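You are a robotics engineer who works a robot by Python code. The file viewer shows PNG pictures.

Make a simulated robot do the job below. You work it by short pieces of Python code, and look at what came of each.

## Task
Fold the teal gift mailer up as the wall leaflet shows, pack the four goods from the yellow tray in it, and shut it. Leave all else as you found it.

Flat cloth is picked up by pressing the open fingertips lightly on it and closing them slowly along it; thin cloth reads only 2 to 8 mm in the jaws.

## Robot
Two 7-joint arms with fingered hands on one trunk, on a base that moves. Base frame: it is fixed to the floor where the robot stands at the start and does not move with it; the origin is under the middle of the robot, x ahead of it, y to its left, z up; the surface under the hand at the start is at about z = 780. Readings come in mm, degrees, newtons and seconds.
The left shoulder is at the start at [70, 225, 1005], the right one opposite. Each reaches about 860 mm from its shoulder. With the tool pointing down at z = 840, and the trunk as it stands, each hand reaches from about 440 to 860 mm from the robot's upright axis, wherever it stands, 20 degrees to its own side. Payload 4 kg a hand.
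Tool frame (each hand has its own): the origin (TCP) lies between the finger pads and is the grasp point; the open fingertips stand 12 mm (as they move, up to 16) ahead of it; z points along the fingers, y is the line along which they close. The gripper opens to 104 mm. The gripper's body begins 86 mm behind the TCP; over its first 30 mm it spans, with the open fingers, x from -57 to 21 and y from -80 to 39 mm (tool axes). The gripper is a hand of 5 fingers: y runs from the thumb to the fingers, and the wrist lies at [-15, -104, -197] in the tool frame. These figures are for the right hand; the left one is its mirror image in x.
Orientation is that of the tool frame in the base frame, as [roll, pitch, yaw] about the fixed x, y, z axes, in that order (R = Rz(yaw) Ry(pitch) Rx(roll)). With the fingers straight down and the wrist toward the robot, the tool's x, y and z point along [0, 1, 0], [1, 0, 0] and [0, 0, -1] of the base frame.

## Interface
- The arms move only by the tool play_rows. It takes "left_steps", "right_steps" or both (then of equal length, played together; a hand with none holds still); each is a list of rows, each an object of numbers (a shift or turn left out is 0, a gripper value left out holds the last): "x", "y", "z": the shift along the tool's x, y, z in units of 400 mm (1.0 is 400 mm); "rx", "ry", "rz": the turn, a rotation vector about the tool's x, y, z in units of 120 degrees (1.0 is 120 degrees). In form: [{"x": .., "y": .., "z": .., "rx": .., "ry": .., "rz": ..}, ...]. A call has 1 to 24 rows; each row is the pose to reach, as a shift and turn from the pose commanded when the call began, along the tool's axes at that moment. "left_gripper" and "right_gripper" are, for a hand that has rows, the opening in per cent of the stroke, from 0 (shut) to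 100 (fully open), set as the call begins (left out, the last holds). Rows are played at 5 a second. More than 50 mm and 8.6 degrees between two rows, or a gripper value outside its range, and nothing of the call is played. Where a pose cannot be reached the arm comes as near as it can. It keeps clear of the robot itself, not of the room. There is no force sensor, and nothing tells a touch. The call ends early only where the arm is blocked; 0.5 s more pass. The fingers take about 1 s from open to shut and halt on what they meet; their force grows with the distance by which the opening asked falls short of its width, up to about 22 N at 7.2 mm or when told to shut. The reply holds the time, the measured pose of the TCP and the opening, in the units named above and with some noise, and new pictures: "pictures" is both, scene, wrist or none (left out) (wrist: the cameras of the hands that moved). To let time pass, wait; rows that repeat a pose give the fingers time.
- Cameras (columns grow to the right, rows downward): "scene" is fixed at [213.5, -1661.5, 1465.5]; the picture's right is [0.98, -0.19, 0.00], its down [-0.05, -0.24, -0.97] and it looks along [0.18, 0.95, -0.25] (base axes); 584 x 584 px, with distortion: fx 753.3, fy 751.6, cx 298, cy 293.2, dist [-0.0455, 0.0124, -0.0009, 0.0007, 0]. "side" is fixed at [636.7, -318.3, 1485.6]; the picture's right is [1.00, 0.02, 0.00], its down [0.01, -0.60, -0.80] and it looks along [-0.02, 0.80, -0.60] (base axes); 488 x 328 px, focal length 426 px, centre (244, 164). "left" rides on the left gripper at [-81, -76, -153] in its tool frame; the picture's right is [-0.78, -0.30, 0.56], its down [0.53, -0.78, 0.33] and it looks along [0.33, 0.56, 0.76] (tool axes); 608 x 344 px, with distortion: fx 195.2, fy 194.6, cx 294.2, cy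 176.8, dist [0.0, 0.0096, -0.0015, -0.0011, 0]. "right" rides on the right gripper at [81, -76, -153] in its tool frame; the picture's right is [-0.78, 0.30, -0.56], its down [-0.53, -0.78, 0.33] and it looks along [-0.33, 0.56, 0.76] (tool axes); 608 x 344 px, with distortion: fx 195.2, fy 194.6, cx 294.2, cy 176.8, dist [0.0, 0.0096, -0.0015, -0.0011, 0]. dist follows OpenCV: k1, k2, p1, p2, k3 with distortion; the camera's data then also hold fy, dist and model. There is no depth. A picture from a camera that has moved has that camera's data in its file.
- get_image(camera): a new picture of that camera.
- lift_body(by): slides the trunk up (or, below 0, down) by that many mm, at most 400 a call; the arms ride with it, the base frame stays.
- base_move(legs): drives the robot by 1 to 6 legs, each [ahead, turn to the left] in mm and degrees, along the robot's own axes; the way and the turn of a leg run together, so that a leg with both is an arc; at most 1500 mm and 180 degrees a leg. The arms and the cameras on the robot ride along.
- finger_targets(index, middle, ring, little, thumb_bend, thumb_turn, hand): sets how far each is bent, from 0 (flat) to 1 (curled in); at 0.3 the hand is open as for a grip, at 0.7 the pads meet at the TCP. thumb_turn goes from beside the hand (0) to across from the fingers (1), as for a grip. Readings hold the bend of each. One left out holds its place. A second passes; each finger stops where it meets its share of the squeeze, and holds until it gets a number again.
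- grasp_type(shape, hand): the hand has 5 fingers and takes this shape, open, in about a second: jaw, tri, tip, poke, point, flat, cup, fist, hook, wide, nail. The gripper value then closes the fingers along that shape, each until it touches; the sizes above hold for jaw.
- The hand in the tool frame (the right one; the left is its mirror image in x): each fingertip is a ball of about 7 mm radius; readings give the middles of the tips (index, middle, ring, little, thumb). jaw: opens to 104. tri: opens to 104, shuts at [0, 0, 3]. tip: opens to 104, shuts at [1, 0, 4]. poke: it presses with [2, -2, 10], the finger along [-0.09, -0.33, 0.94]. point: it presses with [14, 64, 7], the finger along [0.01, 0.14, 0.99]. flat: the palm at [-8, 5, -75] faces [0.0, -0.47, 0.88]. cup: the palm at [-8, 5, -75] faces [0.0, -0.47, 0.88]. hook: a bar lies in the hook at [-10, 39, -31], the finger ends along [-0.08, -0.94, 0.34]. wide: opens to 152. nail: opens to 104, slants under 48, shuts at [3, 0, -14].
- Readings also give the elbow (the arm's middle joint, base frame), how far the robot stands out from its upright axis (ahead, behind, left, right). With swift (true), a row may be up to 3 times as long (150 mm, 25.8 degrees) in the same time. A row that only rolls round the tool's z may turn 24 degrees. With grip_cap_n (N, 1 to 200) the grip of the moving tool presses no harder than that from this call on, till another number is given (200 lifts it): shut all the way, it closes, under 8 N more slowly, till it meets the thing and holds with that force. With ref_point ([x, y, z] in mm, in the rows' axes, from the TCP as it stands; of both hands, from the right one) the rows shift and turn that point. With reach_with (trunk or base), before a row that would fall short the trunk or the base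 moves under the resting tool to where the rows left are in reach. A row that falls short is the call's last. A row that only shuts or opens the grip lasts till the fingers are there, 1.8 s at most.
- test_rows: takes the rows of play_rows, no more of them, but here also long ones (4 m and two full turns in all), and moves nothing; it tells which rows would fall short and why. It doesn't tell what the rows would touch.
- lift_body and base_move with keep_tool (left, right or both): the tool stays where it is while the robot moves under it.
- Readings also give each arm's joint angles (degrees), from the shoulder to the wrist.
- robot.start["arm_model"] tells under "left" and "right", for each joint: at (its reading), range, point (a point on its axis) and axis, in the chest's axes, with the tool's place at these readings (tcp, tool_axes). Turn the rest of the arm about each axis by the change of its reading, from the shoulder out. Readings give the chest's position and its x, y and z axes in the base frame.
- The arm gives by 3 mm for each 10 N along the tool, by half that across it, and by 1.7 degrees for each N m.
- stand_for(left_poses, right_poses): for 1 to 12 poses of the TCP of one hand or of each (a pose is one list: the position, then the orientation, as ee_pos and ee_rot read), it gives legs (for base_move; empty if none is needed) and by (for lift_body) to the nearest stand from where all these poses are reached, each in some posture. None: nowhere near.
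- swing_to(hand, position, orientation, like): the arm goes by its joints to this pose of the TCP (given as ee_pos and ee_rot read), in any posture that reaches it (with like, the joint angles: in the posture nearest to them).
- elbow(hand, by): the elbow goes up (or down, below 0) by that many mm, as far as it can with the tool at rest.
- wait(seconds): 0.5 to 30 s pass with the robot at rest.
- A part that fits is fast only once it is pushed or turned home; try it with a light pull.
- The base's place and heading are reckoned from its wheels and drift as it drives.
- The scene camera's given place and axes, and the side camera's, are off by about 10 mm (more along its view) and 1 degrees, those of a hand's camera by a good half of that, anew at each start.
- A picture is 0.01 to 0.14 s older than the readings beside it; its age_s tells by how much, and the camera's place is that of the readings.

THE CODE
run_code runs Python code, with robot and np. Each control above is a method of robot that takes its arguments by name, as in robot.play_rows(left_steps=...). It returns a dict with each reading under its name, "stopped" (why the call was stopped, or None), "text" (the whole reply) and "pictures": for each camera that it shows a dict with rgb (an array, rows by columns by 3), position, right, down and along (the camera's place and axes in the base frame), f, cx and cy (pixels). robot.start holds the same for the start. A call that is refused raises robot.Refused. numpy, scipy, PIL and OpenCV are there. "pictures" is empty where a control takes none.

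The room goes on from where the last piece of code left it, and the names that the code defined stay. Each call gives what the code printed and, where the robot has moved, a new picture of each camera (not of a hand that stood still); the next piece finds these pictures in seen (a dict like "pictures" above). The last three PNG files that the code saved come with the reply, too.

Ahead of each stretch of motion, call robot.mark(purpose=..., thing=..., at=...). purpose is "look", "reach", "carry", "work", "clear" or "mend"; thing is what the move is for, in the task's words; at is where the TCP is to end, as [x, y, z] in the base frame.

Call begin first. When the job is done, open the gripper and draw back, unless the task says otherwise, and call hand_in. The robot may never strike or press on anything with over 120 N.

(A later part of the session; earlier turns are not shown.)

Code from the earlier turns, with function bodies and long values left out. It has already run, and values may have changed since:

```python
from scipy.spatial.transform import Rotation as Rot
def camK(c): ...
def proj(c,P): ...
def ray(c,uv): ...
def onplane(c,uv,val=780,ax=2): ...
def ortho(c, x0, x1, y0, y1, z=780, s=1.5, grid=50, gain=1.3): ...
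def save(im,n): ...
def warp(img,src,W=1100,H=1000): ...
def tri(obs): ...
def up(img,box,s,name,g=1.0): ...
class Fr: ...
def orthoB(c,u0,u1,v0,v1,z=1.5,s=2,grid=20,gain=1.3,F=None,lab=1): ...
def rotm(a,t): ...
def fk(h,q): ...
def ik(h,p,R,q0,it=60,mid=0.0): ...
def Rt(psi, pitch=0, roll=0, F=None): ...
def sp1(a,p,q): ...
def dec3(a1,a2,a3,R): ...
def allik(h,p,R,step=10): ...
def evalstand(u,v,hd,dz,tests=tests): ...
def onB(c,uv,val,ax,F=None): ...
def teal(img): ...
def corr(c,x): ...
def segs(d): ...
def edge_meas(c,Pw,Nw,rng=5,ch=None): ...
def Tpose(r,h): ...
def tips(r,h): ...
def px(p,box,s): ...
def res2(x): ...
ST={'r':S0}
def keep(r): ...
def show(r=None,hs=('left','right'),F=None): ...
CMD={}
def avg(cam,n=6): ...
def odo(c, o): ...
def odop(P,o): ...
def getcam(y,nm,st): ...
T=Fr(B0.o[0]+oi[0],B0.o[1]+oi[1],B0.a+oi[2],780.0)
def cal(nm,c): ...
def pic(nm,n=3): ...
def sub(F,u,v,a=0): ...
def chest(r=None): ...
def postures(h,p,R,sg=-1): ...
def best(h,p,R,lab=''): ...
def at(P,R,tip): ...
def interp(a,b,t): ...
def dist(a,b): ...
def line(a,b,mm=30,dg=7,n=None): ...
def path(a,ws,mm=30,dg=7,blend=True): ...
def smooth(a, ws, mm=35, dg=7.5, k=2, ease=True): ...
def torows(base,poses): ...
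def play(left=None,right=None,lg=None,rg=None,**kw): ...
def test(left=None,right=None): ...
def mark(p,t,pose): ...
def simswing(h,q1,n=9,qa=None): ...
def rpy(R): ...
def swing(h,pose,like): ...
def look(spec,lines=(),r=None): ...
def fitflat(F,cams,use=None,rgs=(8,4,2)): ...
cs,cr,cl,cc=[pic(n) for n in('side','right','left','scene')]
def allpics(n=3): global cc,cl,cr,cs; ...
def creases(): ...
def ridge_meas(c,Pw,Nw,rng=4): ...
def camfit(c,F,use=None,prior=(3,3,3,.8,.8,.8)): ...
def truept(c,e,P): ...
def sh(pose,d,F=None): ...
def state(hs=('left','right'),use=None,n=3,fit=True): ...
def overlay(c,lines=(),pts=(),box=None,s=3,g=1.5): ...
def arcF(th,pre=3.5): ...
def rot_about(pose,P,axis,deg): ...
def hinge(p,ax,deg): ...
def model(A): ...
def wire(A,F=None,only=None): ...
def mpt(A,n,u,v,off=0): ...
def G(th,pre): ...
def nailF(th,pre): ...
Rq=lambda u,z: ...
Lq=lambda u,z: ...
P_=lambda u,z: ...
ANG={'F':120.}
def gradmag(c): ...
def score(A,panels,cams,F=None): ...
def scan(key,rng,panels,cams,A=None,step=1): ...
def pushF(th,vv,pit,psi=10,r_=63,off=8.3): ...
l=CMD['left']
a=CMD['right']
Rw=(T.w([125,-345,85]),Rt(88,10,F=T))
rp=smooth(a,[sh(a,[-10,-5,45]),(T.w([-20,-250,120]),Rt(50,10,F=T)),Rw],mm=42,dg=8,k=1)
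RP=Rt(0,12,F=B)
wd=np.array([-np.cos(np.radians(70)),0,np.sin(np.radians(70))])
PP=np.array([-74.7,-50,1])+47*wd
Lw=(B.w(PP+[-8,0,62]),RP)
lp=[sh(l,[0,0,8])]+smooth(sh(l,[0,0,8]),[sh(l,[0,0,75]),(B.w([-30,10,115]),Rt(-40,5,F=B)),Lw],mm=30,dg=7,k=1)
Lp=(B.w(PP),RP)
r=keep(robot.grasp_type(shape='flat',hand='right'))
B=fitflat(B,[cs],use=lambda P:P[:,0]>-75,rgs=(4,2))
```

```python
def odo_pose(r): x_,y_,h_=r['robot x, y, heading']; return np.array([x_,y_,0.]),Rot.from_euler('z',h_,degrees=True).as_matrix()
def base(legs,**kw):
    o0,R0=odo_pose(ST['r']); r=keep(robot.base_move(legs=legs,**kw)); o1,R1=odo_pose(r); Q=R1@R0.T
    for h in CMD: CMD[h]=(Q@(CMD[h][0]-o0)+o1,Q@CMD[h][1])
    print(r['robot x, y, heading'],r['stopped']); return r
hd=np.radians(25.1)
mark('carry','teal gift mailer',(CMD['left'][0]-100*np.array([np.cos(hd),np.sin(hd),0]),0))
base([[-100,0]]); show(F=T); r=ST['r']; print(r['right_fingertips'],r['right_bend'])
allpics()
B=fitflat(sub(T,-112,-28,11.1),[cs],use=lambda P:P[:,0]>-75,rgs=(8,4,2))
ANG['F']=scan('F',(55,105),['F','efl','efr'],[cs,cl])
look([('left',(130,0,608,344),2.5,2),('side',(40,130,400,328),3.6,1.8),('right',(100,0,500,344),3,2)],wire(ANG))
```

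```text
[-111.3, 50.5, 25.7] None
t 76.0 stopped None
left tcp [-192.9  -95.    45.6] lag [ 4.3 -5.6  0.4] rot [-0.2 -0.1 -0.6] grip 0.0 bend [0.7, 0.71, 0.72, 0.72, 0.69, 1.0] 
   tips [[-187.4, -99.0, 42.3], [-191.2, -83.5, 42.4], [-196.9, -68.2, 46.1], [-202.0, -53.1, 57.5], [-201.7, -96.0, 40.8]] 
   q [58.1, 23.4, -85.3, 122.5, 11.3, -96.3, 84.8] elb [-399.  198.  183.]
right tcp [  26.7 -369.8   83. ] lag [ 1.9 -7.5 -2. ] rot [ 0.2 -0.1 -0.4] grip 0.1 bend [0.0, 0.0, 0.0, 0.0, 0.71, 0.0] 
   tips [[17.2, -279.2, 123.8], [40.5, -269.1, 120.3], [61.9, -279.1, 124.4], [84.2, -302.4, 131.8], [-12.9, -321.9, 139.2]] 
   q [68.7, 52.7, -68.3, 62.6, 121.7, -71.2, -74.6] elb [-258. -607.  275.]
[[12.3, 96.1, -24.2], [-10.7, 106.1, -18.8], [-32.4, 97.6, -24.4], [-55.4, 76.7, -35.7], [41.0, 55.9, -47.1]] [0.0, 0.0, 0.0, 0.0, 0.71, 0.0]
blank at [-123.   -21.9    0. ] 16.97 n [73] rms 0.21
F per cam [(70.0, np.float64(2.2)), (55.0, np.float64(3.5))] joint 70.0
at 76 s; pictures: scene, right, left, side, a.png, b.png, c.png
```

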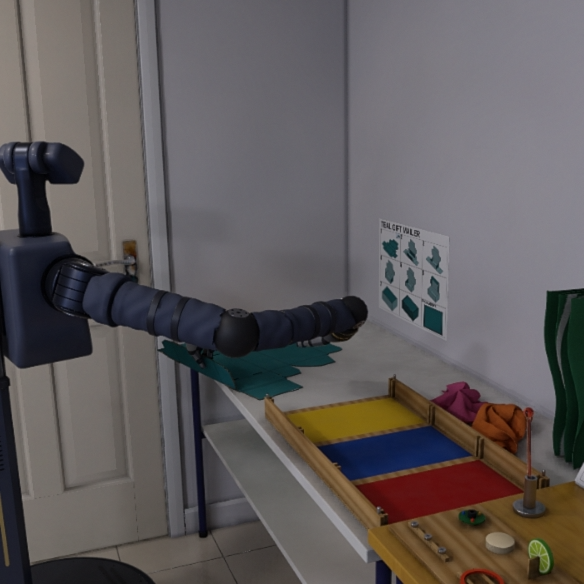

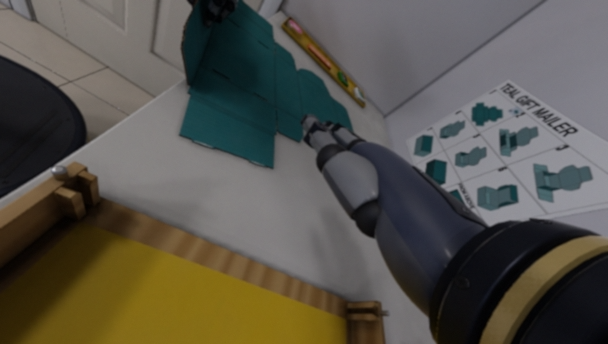

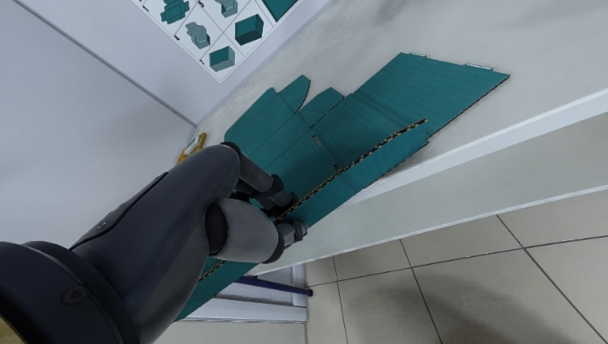

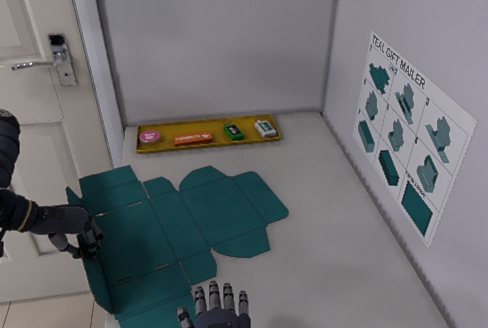

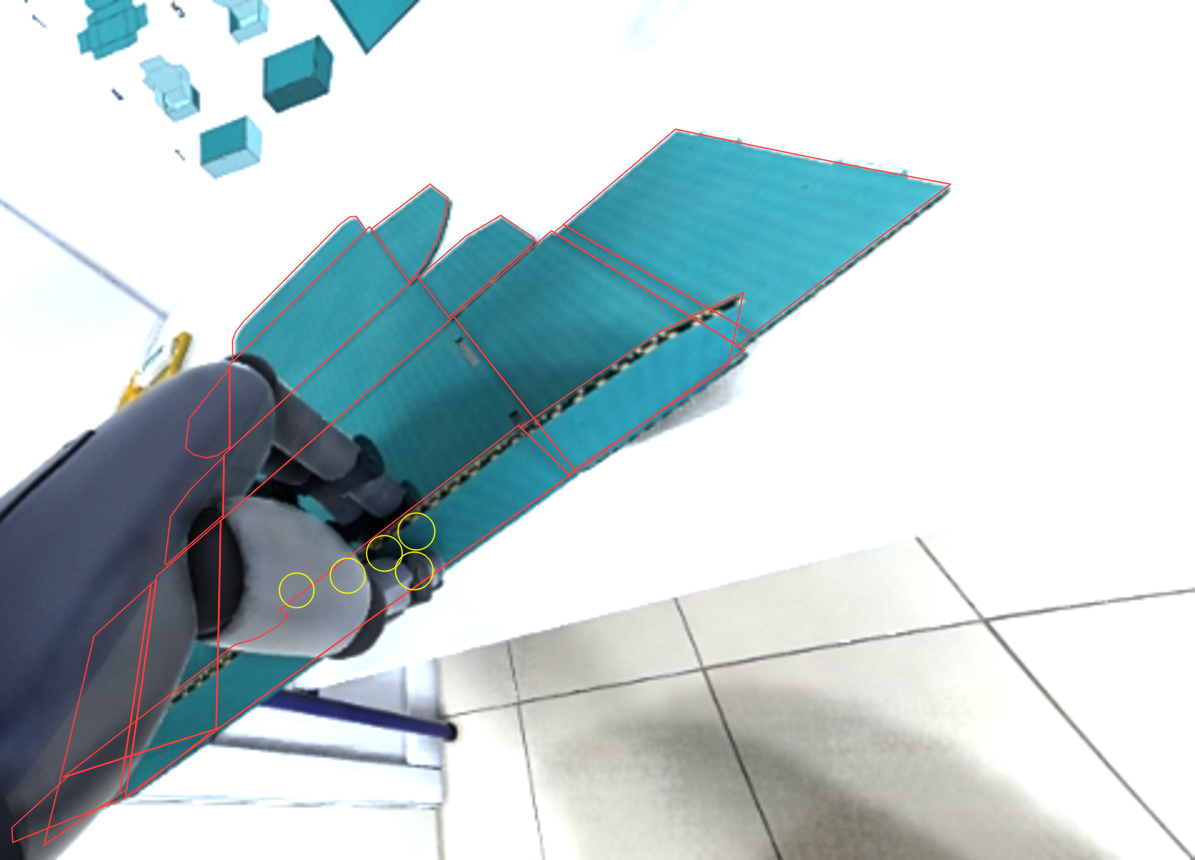

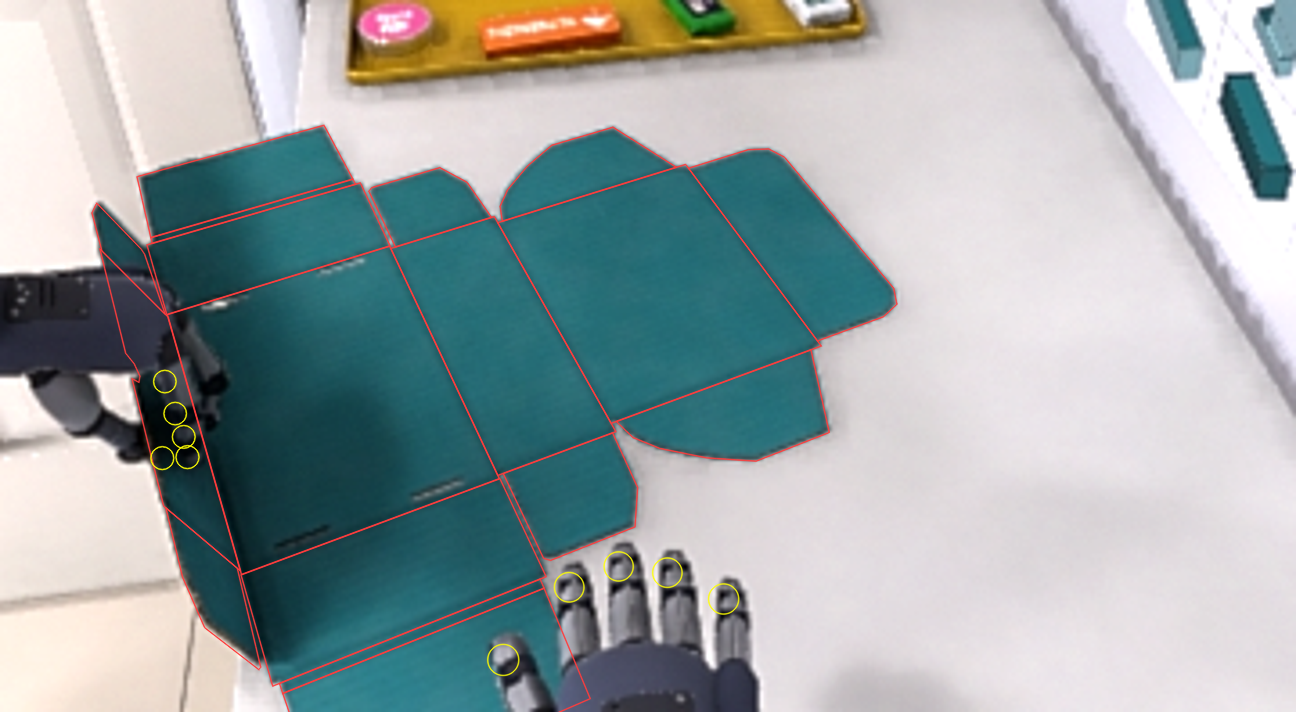

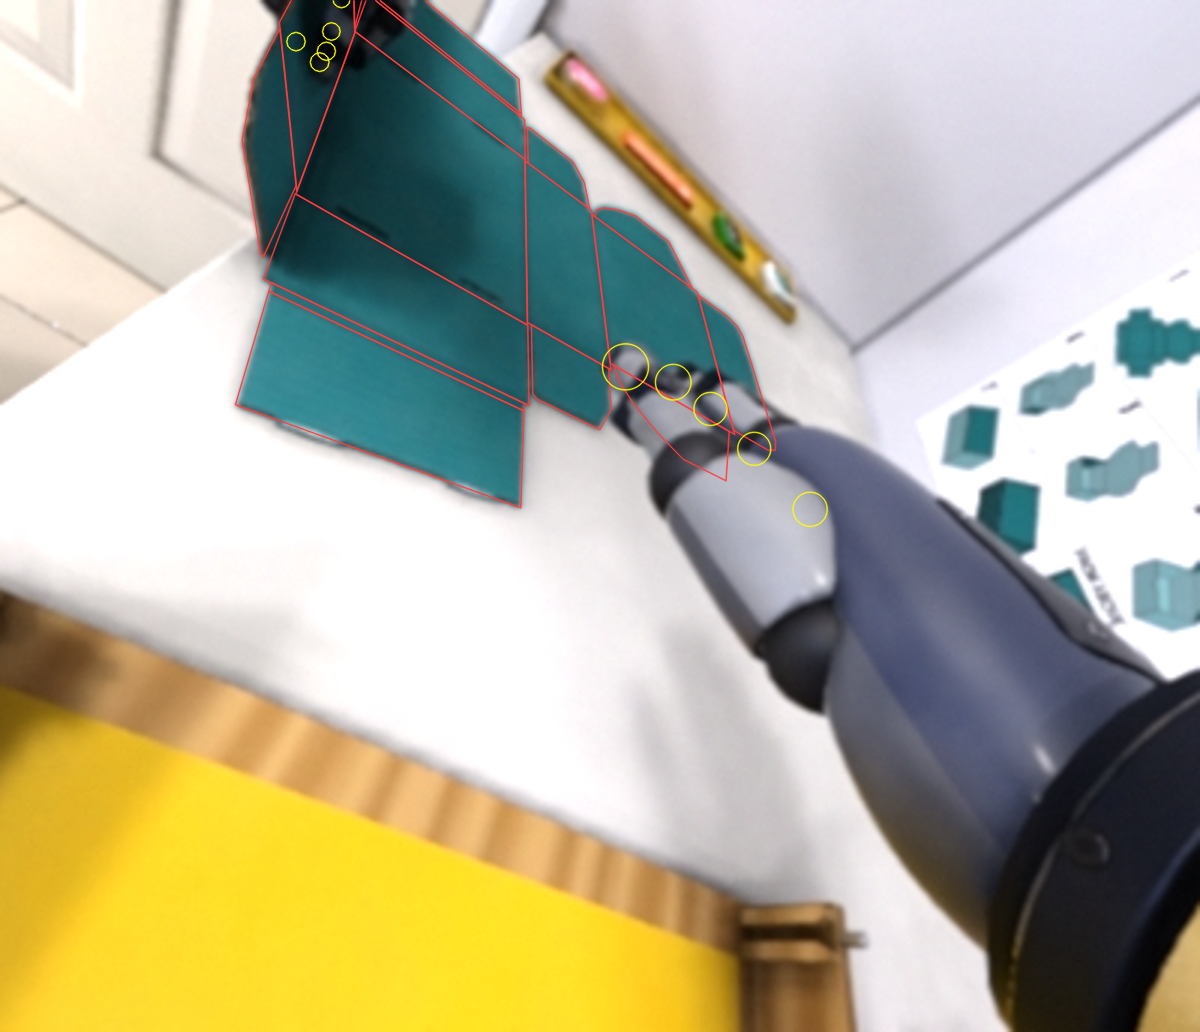

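```python
SHOWTIPS=True
look([('side',(0,0,488,328),2.5,1),('scene',(150,150,584,450),2.5,1),('right',(0,0,608,344),2,1)],wire(ANG))
```

```text
at 76 s; pictures: a.png, b.png, c.png
```

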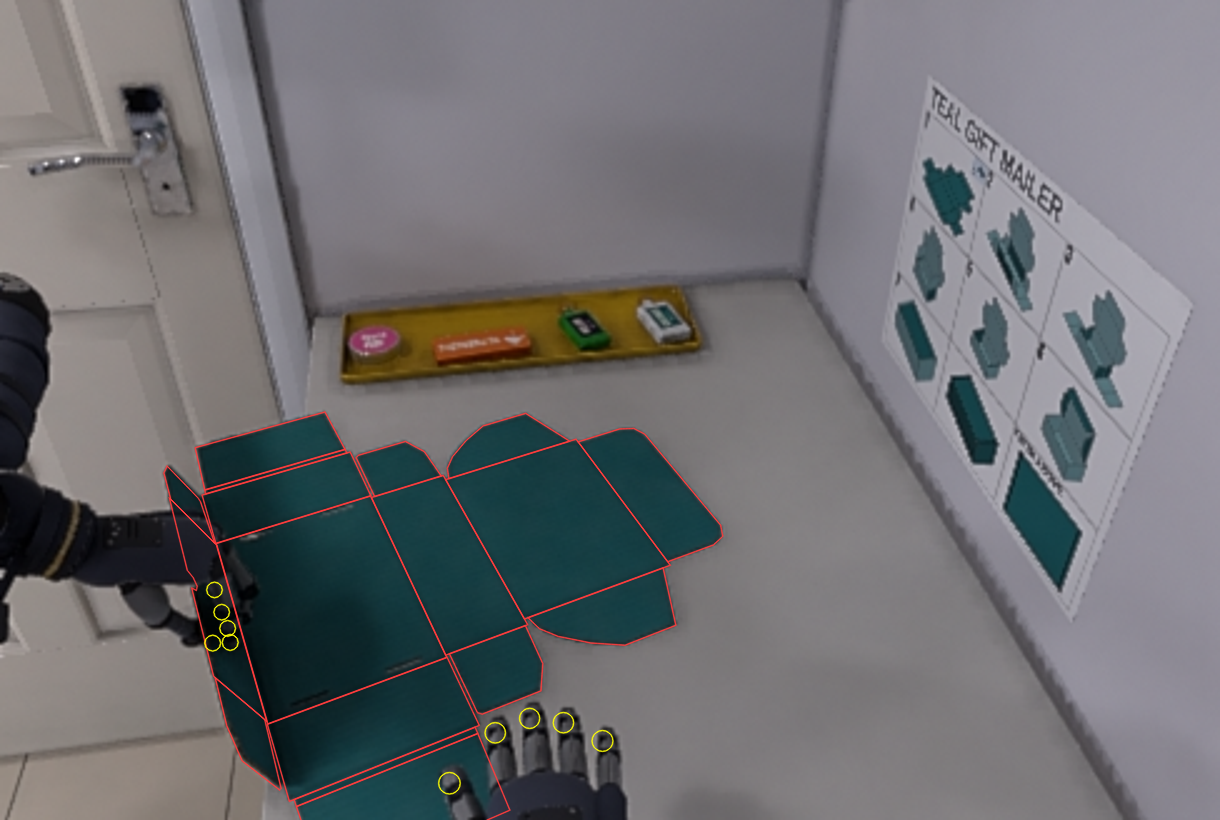

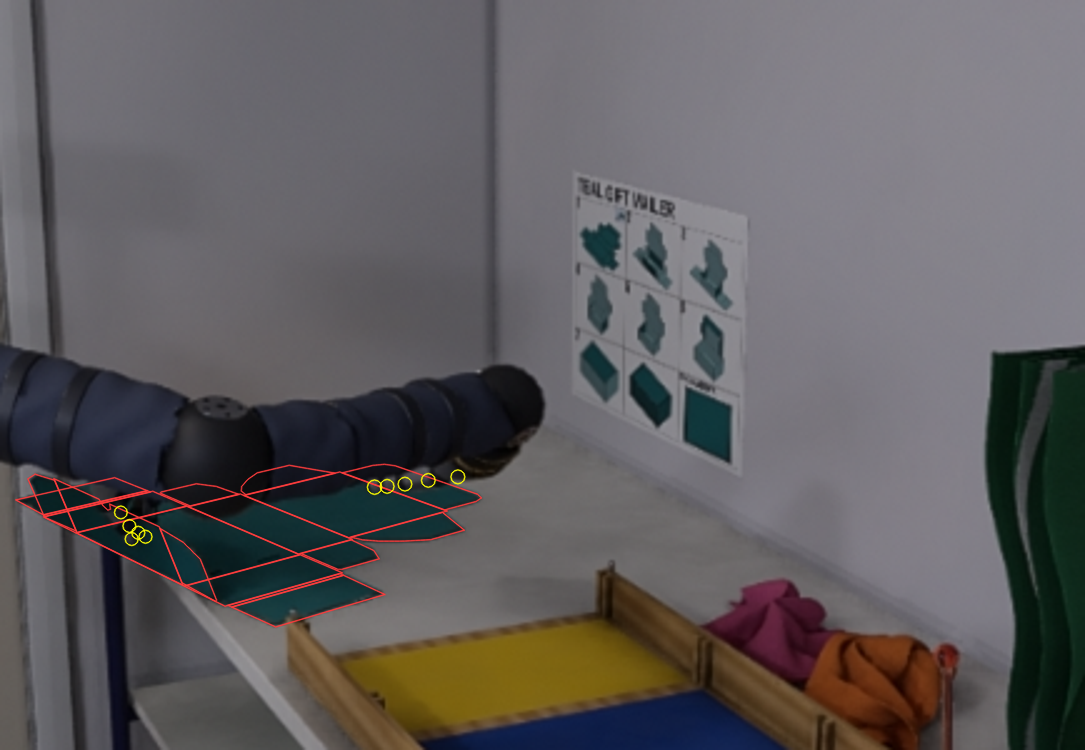

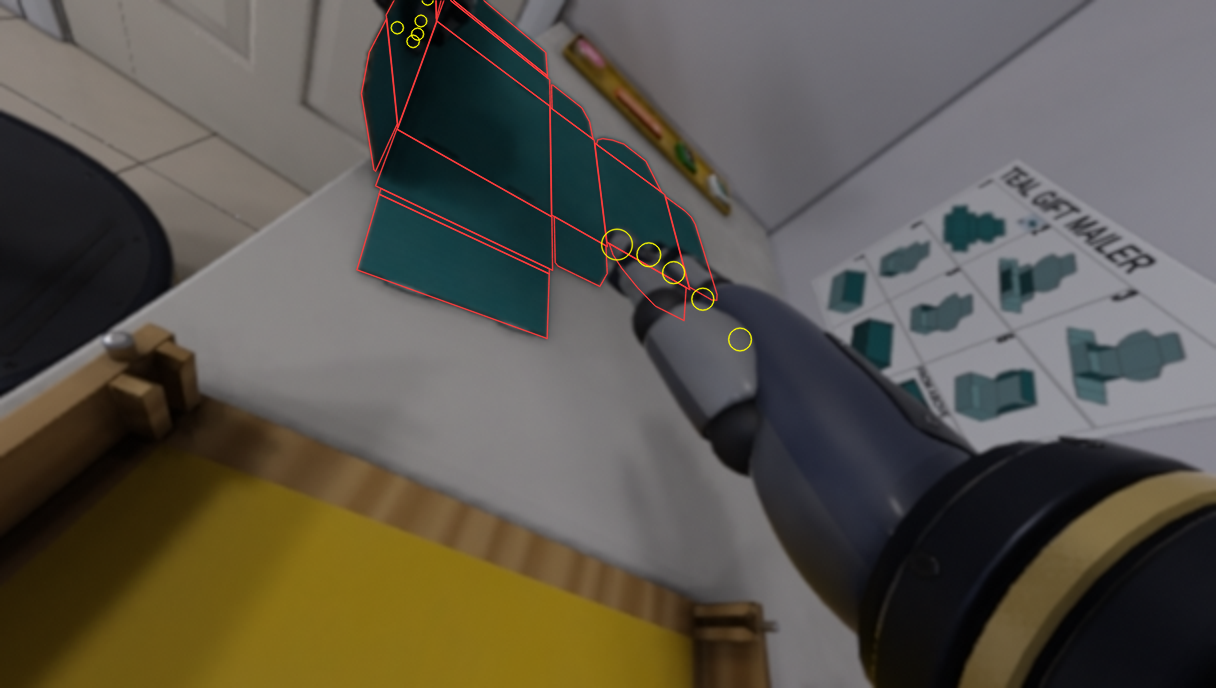

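```python
r=ST['r']
for h in('left','right'): CMD[h]=Tpose(r,h)
CMD['right']=(CMD['right'][0]+[0,0,1.5],CMD['right'][1])
print('B',T.l(B.o),B.a-T.a,'left in B',B.l(CMD['left'][0]),'elbow',T.l(r['left_elbow']))
Bt=sub(T,-113,-40,0)
def carry(pose,F0,F1): return (F1.w(F0.l(pose[0])),F1.R@F0.R.T@pose[1])
Lt=carry(CMD['left'],B,Bt); Lt=rot_about(Lt,Lt[0],[0,0,1],-2)
print(T.l(Lt[0])); best('left',*Lt,'turned')
test(left=line(CMD['left'],Lt,10,3))
IXF=np.array([12.3,96.1,-24.2])
for lab,P_,ps,pi in(('pre',(137,-195,10),92,13),('in',(137,-95,10),92,13),('45',(125,-95,38),95,13),('90',(83,-95,62),98,10),('133',(38,-95,52),100,5)):
    best('right',*at(Bt.w(P_),Rt(ps,pi,F=Bt),IXF),lab)
for pit in(12,25):
    best('left',Bt.w([-45,-60,14]),Rt(0,pit,F=Bt),'hold')
c,Rc=chest(); print('chest',T.l(c))
```

```text
B [-122.99797752  -21.91368534    0.        ] 16.974485178672268 left in B [-88.17277894 -49.53727373  45.6       ] elbow [-398.5264518   198.43403619  182.7       ]
[-201.17277894  -89.53727373   45.6       ]
turned left 17 mg 18 q [  9   2 -32 126  -2 -84  10] elb [-564.   40.   22.] wrist [-340.  -52.  216.]
every row is in reach
left fingertips at the last pose, as now bent (base frame): [[303.0, 253.0, 822.0], [301.0, 269.0, 822.0], [298.0, 285.0, 825.0], [295.0, 301.0, 837.0], [289.0, 258.0, 820.0]]
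pre right 26 mg 37 q [ 60  36 -65  39 122 -71 -93] elb [-235. -526.  215.] wrist [  59. -468.  133.]
in right 26 mg 38 q [ 64  28 -73  40 124 -63 -87] elb [-219. -478.  218.] wrist [  59. -368.  133.]
45 right 26 mg 43 q [ 62  29 -61  45 113 -69 -82] elb [-223. -485.  212.] wrist [  60. -366.  161.]
90 right 27 mg 50 q [ 64  37 -69  63 114 -65 -73] elb [-228. -528.  233.] wrist [  29. -356.  197.]
133 right 16 mg 50 q [ 68  42 -79  76 114 -60 -66] elb [-232. -555.  254.] wrist [ -11. -341.  207.]
hold left 17 mg 30 q [ 21   9 -46 114  -6 -81  35] elb [-514.   92.   43.] wrist [-301.  -85.  185.]
hold left 18 mg 27 q [  7   6 -41 117 -20 -63  30] elb [-581.   56.   20.] wrist [-336.  -85.  149.]
chest [-640.82412371 -213.29146482  345.1       ]
at 76 s; pictures: scene, side
```

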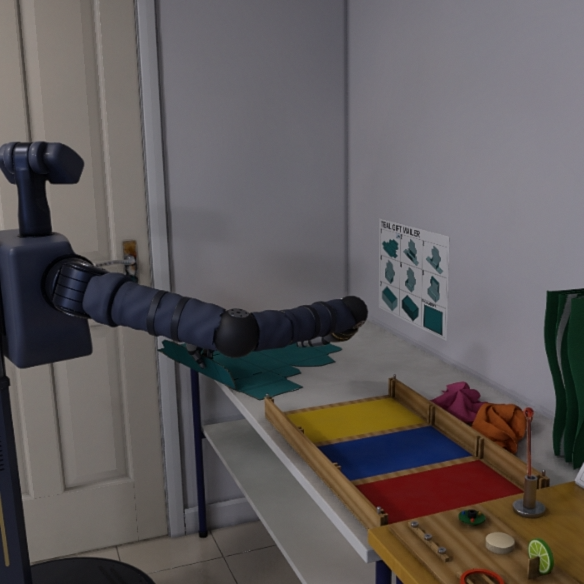

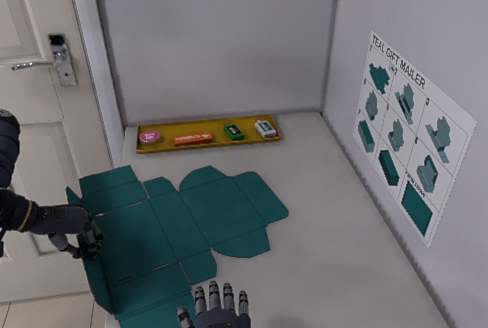

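```python
mark('carry','teal gift mailer',Lt)
rows=smooth(CMD['left'],[Lt],10,2.8)
print(len(rows))
play(left=rows,grip_cap_n=200)
allpics()
Bg=sub(T,-113,-40,0)
show(hs=('left',),F=T)
save(overlay(cs,wire(ANG,Bg),[],(0,100,330,328),3.5,1.2),'a.png')
```

```text
8
t 77.9 stopped None
left tcp [-200.1  -88.3   45.6] lag [1.1 1.2 0. ] rot [ 0.1 -0.3  0.2] grip 0.0 bend [0.68, 0.71, 0.73, 0.72, 0.69, 1.0] 
   tips [[-193.5, -94.7, 42.0], [-196.0, -77.0, 43.0], [-198.4, -62.1, 46.0], [-195.3, -45.7, 57.5], [-207.1, -89.4, 42.7]] 
   q [59.9, 33.7, -86.2, 126.6, 15.7, -76.2, 72.1] elb [-430.  246.  204.]
at 78 s; pictures: scene, left, side, a.png
```

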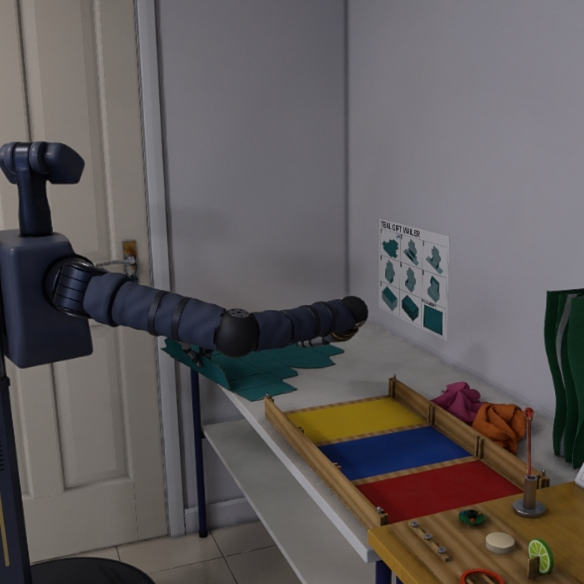

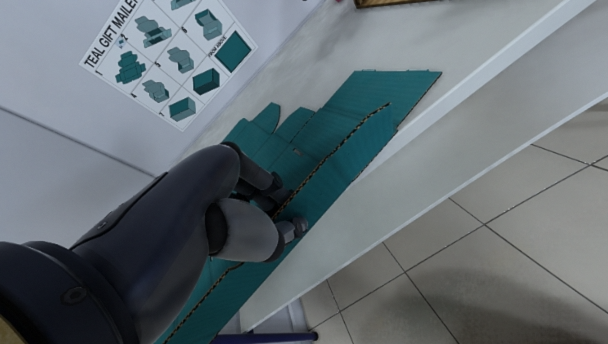

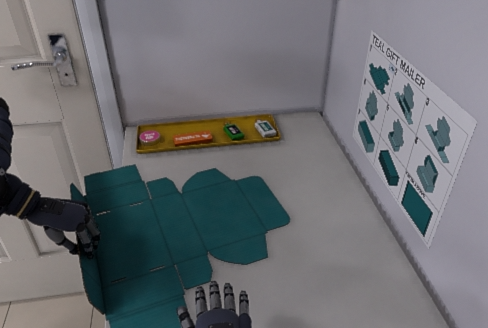

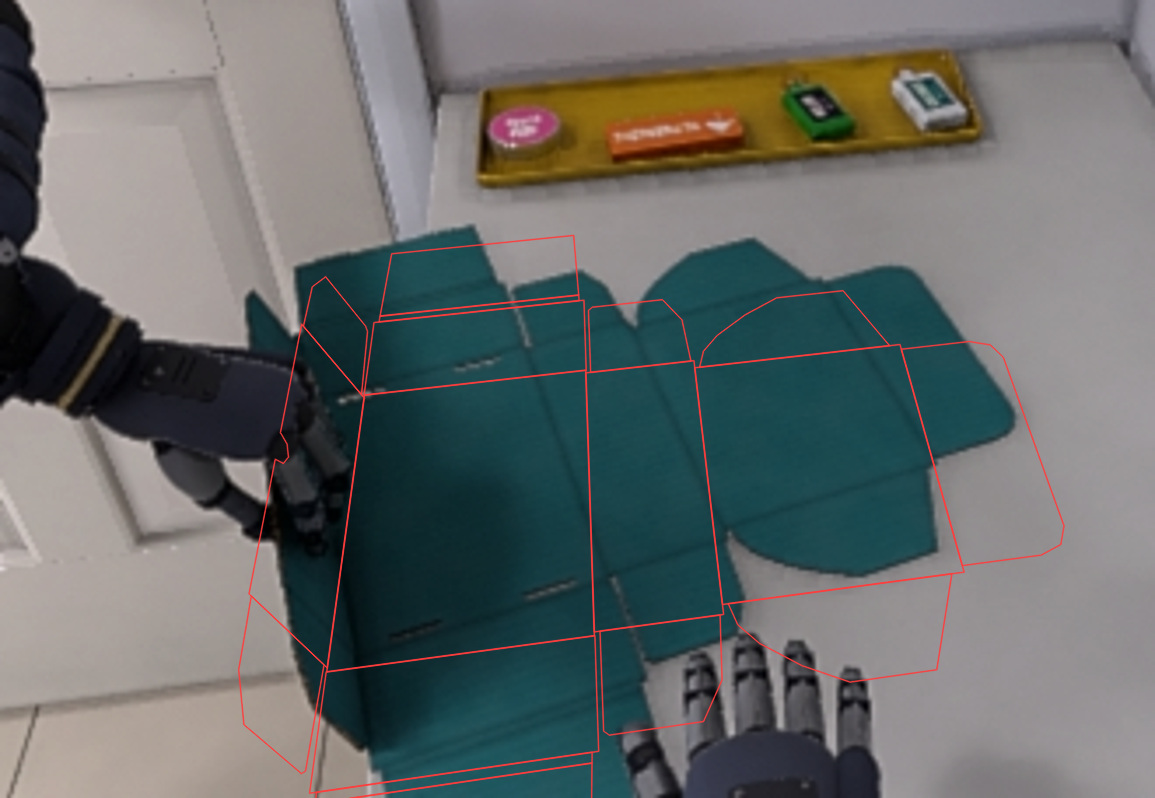

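```python
B=fitflat(sub(T,-126,-22,14),[cs],use=lambda P:P[:,0]>-75,rgs=(12,8,4,2))
print(B.l(Tpose(ST['r'],'left')[0]), B.l(tips(ST['r'],'left')).round(1))
print('right tips B',B.l(tips(ST['r'],'right')).round(1), 'T',T.l(tips(ST['r'],'right')).round(1))
scan('F',(50,100),['F','efl','efr'],[cs,cc,cl])
save(overlay(cs,wire(ANG,B),[],(0,100,330,328),3.5,1.2),'a.png')
save(overlay(cr,wire(ANG,B),[],(100,0,450,300),3,1.2),'b.png')
```

```text
blank at [-126.2  -21.9    0. ] 13.22 n [72] rms 0.14
[-87.16163453 -47.73982617  45.6       ] [[-82.2 -55.5  42. ]
 [-80.6 -37.7  43. ]
 [-79.5 -22.6  46. ]
 [-72.7  -7.4  57.5]
 [-94.2 -47.2  42.7]]
right tips B [[  80.9 -282.8  123.7]
 [ 105.9 -278.3  120.2]
 [ 124.4 -293.   124.2]
 [ 140.8 -320.7  131.6]
 [  41.9 -317.5  139.2]] T [[  17.2 -278.7  123.7]
 [  40.6 -268.6  120.2]
 [  62.  -278.6  124.2]
 [  84.3 -301.9  131.6]
 [ -12.8 -321.4  139.2]]
F per cam [(74.0, np.float64(2.3)), (72.0, np.float64(1.4)), (52.0, np.float64(3.2))] joint 74.0
at 78 s; pictures: a.png, b.png
```

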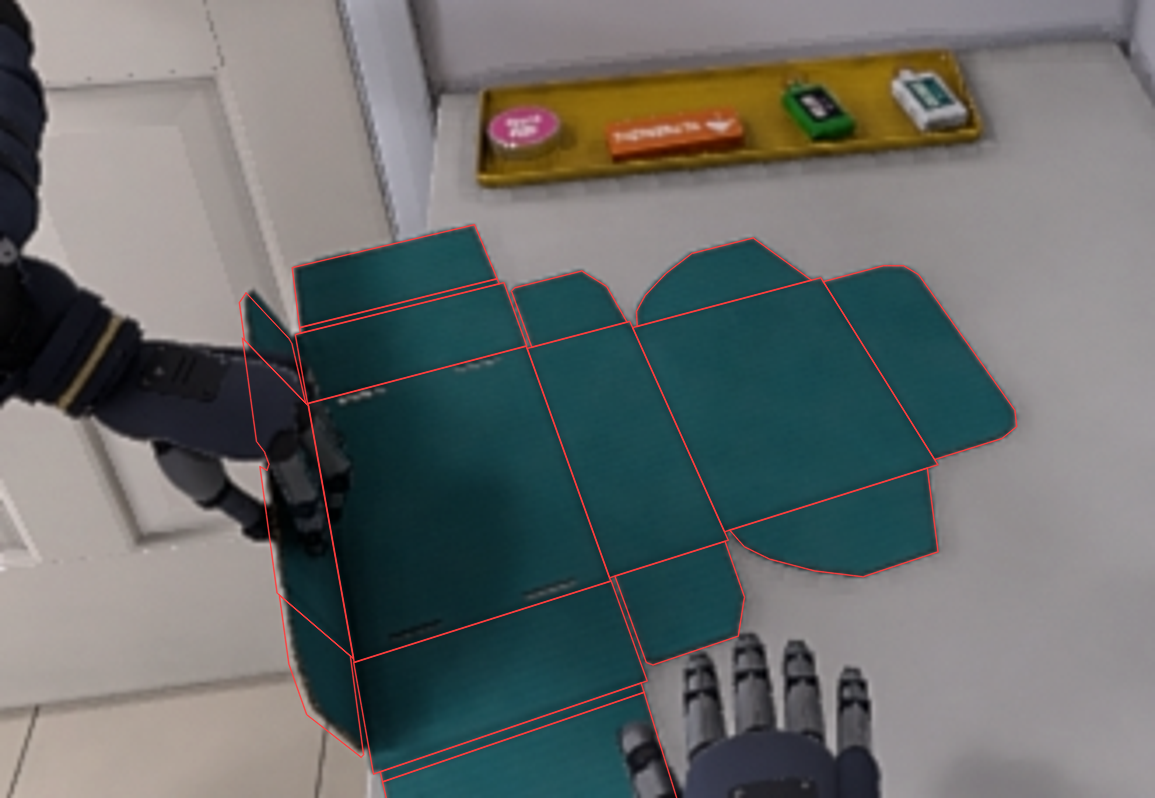

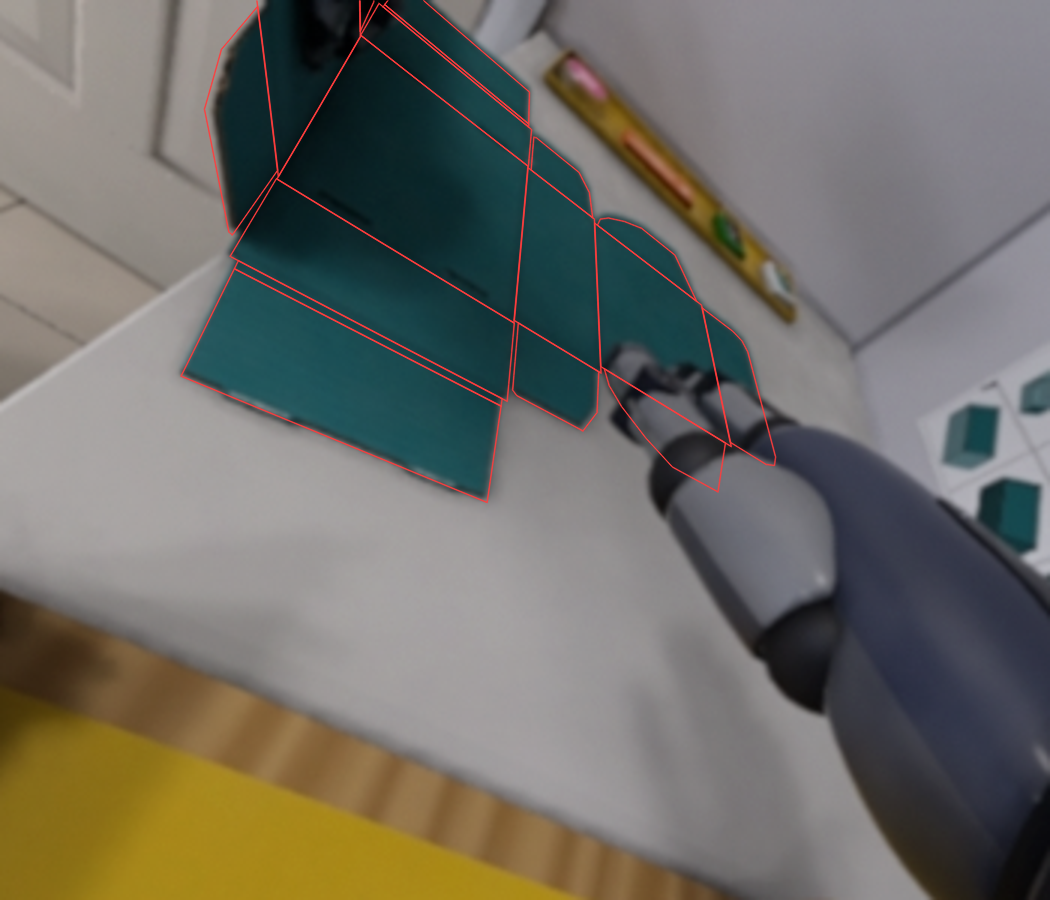

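```python
for lab,P_,ps,pi in(('pre',(137,-190,10),85,13),('pre',(137,-190,10),92,13),('in',(137,-95,10),92,13),('45',(125,-95,38),95,13),('90',(83,-95,62),98,10),('133',(38,-95,52),100,5)):
    p_=at(B.w(P_),Rt(ps,pi,F=B),IXF); best('right',*p_,lab); test(right=[p_])
```

```text
pre right unreachable
right hand would fall short: row 1 (row 1: the arm is stretched; short by 31.0 mm and 2.0 degrees; the last pose is in reach with the trunk moved by -100.0 mm; with reach_with the robot looks for a place from which the rows are in reach)
right fingertips at the last pose, as now bent (base frame): [[562.0, 222.0, 788.0], [580.0, 239.0, 786.0], [603.0, 238.0, 789.0], [632.0, 223.0, 795.0], [549.0, 170.0, 802.0]]
pre right unreachable
right hand would fall short: row 1 (row 1: the arm is stretched; short by 60.0 mm and 6.0 degrees; no clear posture reaches the last pose from here; it does with the base 100.0 mm ahead and 0.0 to the left and the trunk moved by -150.0; it does with the tool turned by [-10.0, -28.0, -5.0] degrees about the base axes; with reach_with the robot looks for a place from which the rows are in reach)
right fingertips at the last pose, as now bent (base frame): [[562.0, 222.0, 788.0], [577.0, 242.0, 786.0], [601.0, 243.0, 789.0], [632.0, 231.0, 795.0], [555.0, 169.0, 802.0]]
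in right unreachable
right hand would fall short: row 1 (row 1: the arm is stretched; short by 61.0 mm and 4.0 degrees; no clear posture reaches the last pose from here; it does with the base 100.0 mm ahead and 0.0 to the left; it does with the tool turned by [13.0, -26.0, -7.0] degrees about the base axes; with reach_with the robot looks for a place from which the rows are in reach)
right fingertips at the last pose, as now bent (base frame): [[523.0, 308.0, 788.0], [539.0, 328.0, 786.0], [562.0, 330.0, 789.0], [593.0, 318.0, 795.0], [516.0, 256.0, 802.0]]
45 right unreachable
right hand would fall short: row 1 (row 1: the arm is stretched; short by 47.0 mm and 4.0 degrees; no clear posture reaches the last pose from here; it does with the base 100.0 mm ahead and 0.0 to the left; it does with the tool turned by [14.0, -26.0, -7.0] degrees about the base axes; with reach_with the robot looks for a place from which the rows are in reach)
right fingertips at the last pose, as now bent (base frame): [[512.0, 303.0, 816.0], [527.0, 324.0, 814.0], [550.0, 327.0, 817.0], [581.0, 317.0, 823.0], [508.0, 251.0, 830.0]]
90 right 26 mg 28 q [ 74  18 -82  30 127 -79 -95] elb [-196. -416.  261.] wrist [  84. -297.  197.]
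every row is in reach
right fingertips at the last pose, as now bent (base frame): [[474.0, 286.0, 840.0], [487.0, 308.0, 837.0], [511.0, 312.0, 841.0], [542.0, 303.0, 849.0], [472.0, 234.0, 856.0]]
133 right 23 mg 42 q [ 72  28 -80  54 118 -73 -83] elb [-204. -476.  255.] wrist [  42. -292.  207.]
every row is in reach
right fingertips at the last pose, as now bent (base frame): [[432.0, 268.0, 830.0], [446.0, 289.0, 826.0], [469.0, 295.0, 830.0], [500.0, 288.0, 840.0], [432.0, 217.0, 850.0]]
at 78 s; pictures: scene, side
```

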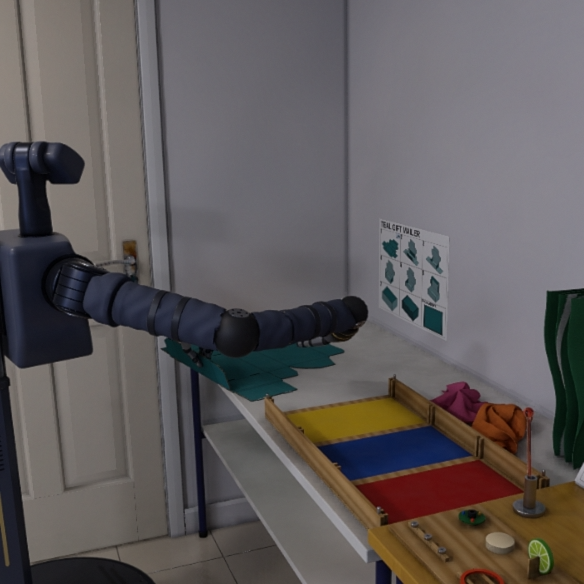

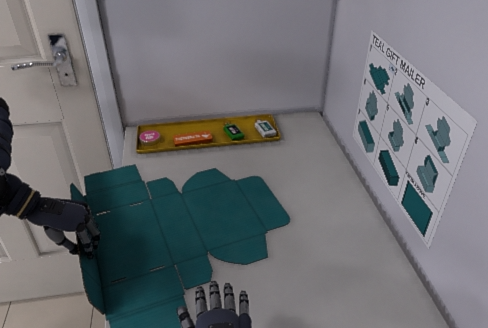

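```python
MF=np.array([-10.7,106.1,-18.8])
ANG['F']=73.
Rs=Rot.from_rotvec(np.radians(5)*T.R[:,1]).as_matrix()@Rt(86,10,F=T)
Pv=B.w([-87.2,-47.7,0])
a1=at(B.w([90,-240,22]),Rs,MF); a2=at(B.w([86,-240,4.5]),Rs,MF); a3=at(B.w([75,-240,4.5]),Rs,MF)
arc=[at(rot_about((B.w([75,-240,4.5]),np.eye(3)),Pv,[0,0,1],-d)[0],Rs,MF) for d in (3.3,6.6,9.9,12.2,13.2)]
rows=smooth(CMD['right'],[a1,a2],28,7)+[a2,a3]+arc
test(right=rows)
for p_ in (a2,arc[-1]): best('right',*p_)
print([B.l(p[0]+p[1]@MF).round() for p in rows])
```

```text
every row is in reach
right fingertips at the last pose, as now bent (base frame): [[473.0, 88.0, 788.0], [495.0, 102.0, 783.0], [518.0, 96.0, 785.0], [543.0, 75.0, 791.0], [451.0, 42.0, 807.0]]
 right 26 mg 49 q [ 51  46 -57  63 113 -66 -73] elb [-272. -586.  203.] wrist [  12. -473.  144.]
 right 20 mg 50 q [ 40  56 -49  76 113 -65 -72] elb [-319. -638.  202.] wrist [ -38. -518.  144.]
[array([ 104., -274.,  109.]), array([ 100., -265.,   86.]), array([  97., -256.,   63.]), array([  93., -248.,   40.]), array([  88., -242.,   17.]), array([  86., -240.,    4.]), array([  86., -240.,    4.]), array([  75., -240.,    4.]), array([  64., -249.,    4.]), array([  52., -257.,    4.]), array([  40., -265.,    4.]), array([  31., -270.,    4.]), array([  27., -272.,    4.])]
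at 78 s; pictures: scene, side
```

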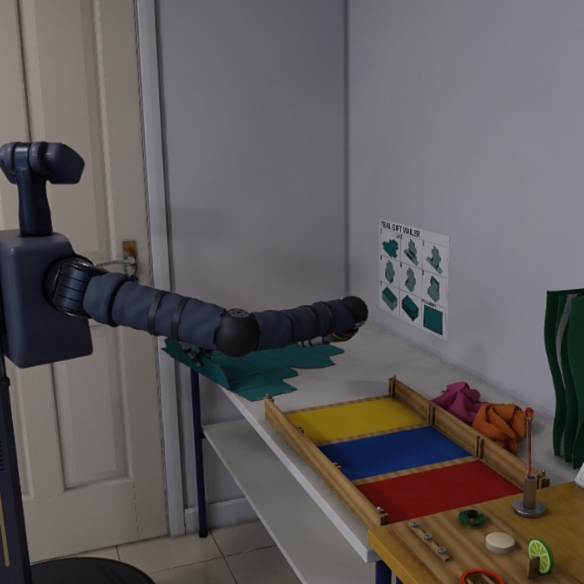

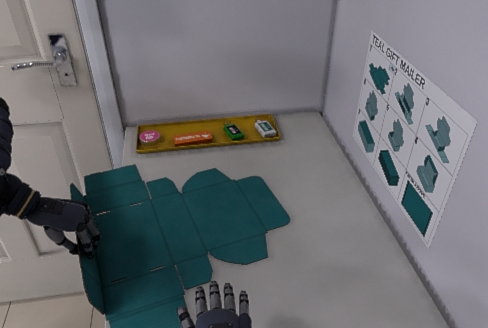

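```python
allpics()
SHOWTIPS=False
save(overlay(cc,[],[],(240,360,440,540),5,1.2),'a.png')
save(overlay(cr,[],[],(0,120,200,344),4,1.3),'b.png')
for p_ in (a2,arc[-1]): print('cam',T.l(p_[0]+p_[1]@np.array([81,-76,-153])).round())
```

```text
cam [ -84. -432.  114.]
cam [-134. -476.  114.]
at 78 s; pictures: a.png, b.png
```

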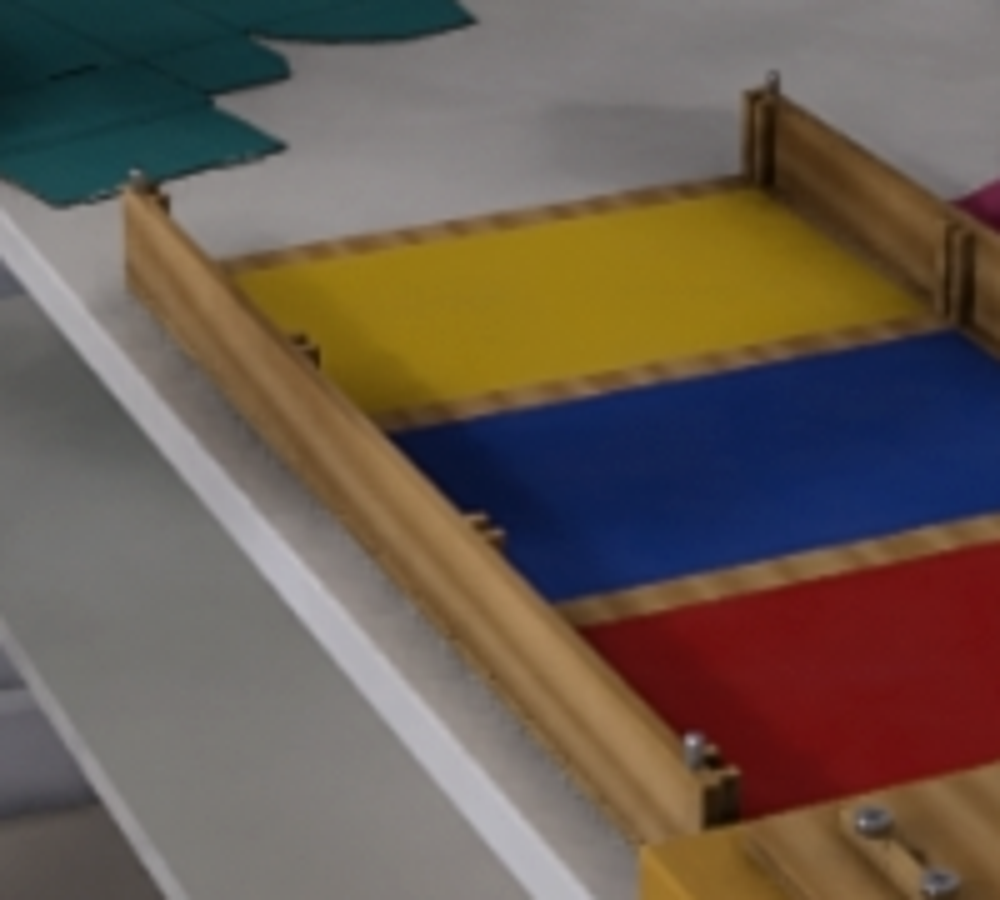

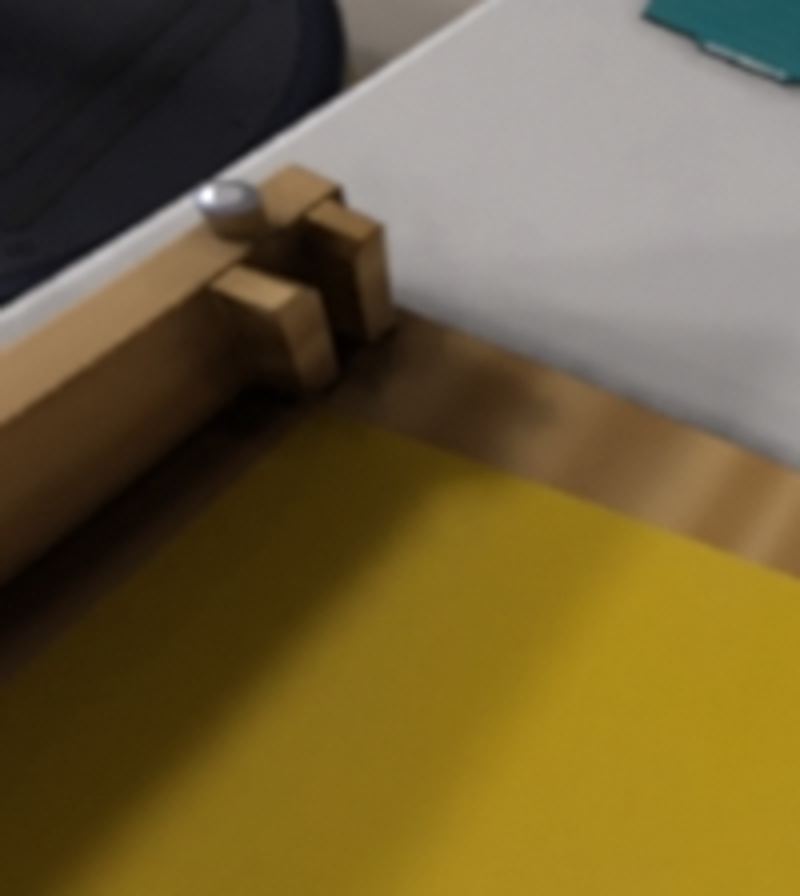

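```python
p,e=tri([(cc,(240+137/5,360+174/5)),(cr,(230/4,120+203/4))]); print('pin top',T.l(p).round(1),e)
p,e=tri([(cc,(240+124/5,360+186/5)),(cr,(298/4,120+164/4))]); print('rail corner',T.l(p).round(1),e)
print(onB(cr,[(400/4,120+308/4),(790/4,120+468/4)],3,2,F=T).round())
```

```text
pin top [-128.6 -414.2   59.3] [array([0.2, 0.1]), array([-0.5, -0.9])]
rail corner [-131.4 -401.    49.5] [array([-0.1, -0. ]), array([0.1, 0.2])]
[[-119. -401.    3.]
 [ -33. -400.    3.]]
at 78 s; pictures: none, as the robot has not moved
```

```python
Rs=Rot.from_rotvec(np.radians(5)*T.R[:,1]).as_matrix()@Rt(90,10,F=T)
a1=at(B.w([88,-232,22]),Rs,MF); a2=at(B.w([85,-232,4.5]),Rs,MF); a3=at(B.w([75,-232,4.5]),Rs,MF)
arc=[at(rot_about((B.w([75,-232,4.5]),np.eye(3)),Pv,[0,0,1],-d)[0],Rs,MF) for d in (3.3,6.6,9.9,12.2,13.2)]
mark('reach','teal gift mailer',a2)
play(right=smooth(CMD['right'],[a1,a2],28,7))
mark('carry','teal gift mailer',arc[-1])
play(right=[a3]+arc)
allpics(); show(F=T)
Bg=sub(T,-113,-40,0)
SHOWTIPS=True
save(overlay(cs,wire(ANG,Bg),[],(0,100,330,328),3.5,1.2),'a.png')
```

```text
t 81.4 stopped None
left tcp [-201.2  -90.    45.8] lag [ 0.  -0.5  0.2] rot [ 0.3 -0.2  0.1] grip 0.0 bend [0.7, 0.71, 0.72, 0.72, 0.69, 1.0] 
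   tips [[-196.4, -95.5, 43.5], [-195.6, -80.1, 41.9], [-197.8, -63.2, 45.8], [-196.2, -47.5, 57.9], [-208.1, -87.6, 40.6]] 
   q [59.9, 33.7, -86.2, 126.6, 15.8, -76.1, 71.9] elb [-430.  249.  206.]
right tcp [ -50.4 -372.7  -32.2] lag [ 1.3  1.1 -0.8] rot [ 0.4 -0.2 -0.4] grip 95.9 bend [0.01, 0.0, 0.0, 0.0, 0.71, 0.0] 
   tips [[-57.8, -282.1, 10.2], [-35.2, -271.1, 6.3], [-14.1, -281.3, 6.6], [9.3, -304.1, 12.0], [-86.3, -325.9, 27.5]] 
   q [52.2, 56.4, -67.5, 71.0, 123.9, -62.6, -79.8] elb [-292. -630.  232.]
at 81 s; pictures: scene, right, side, a.png
```

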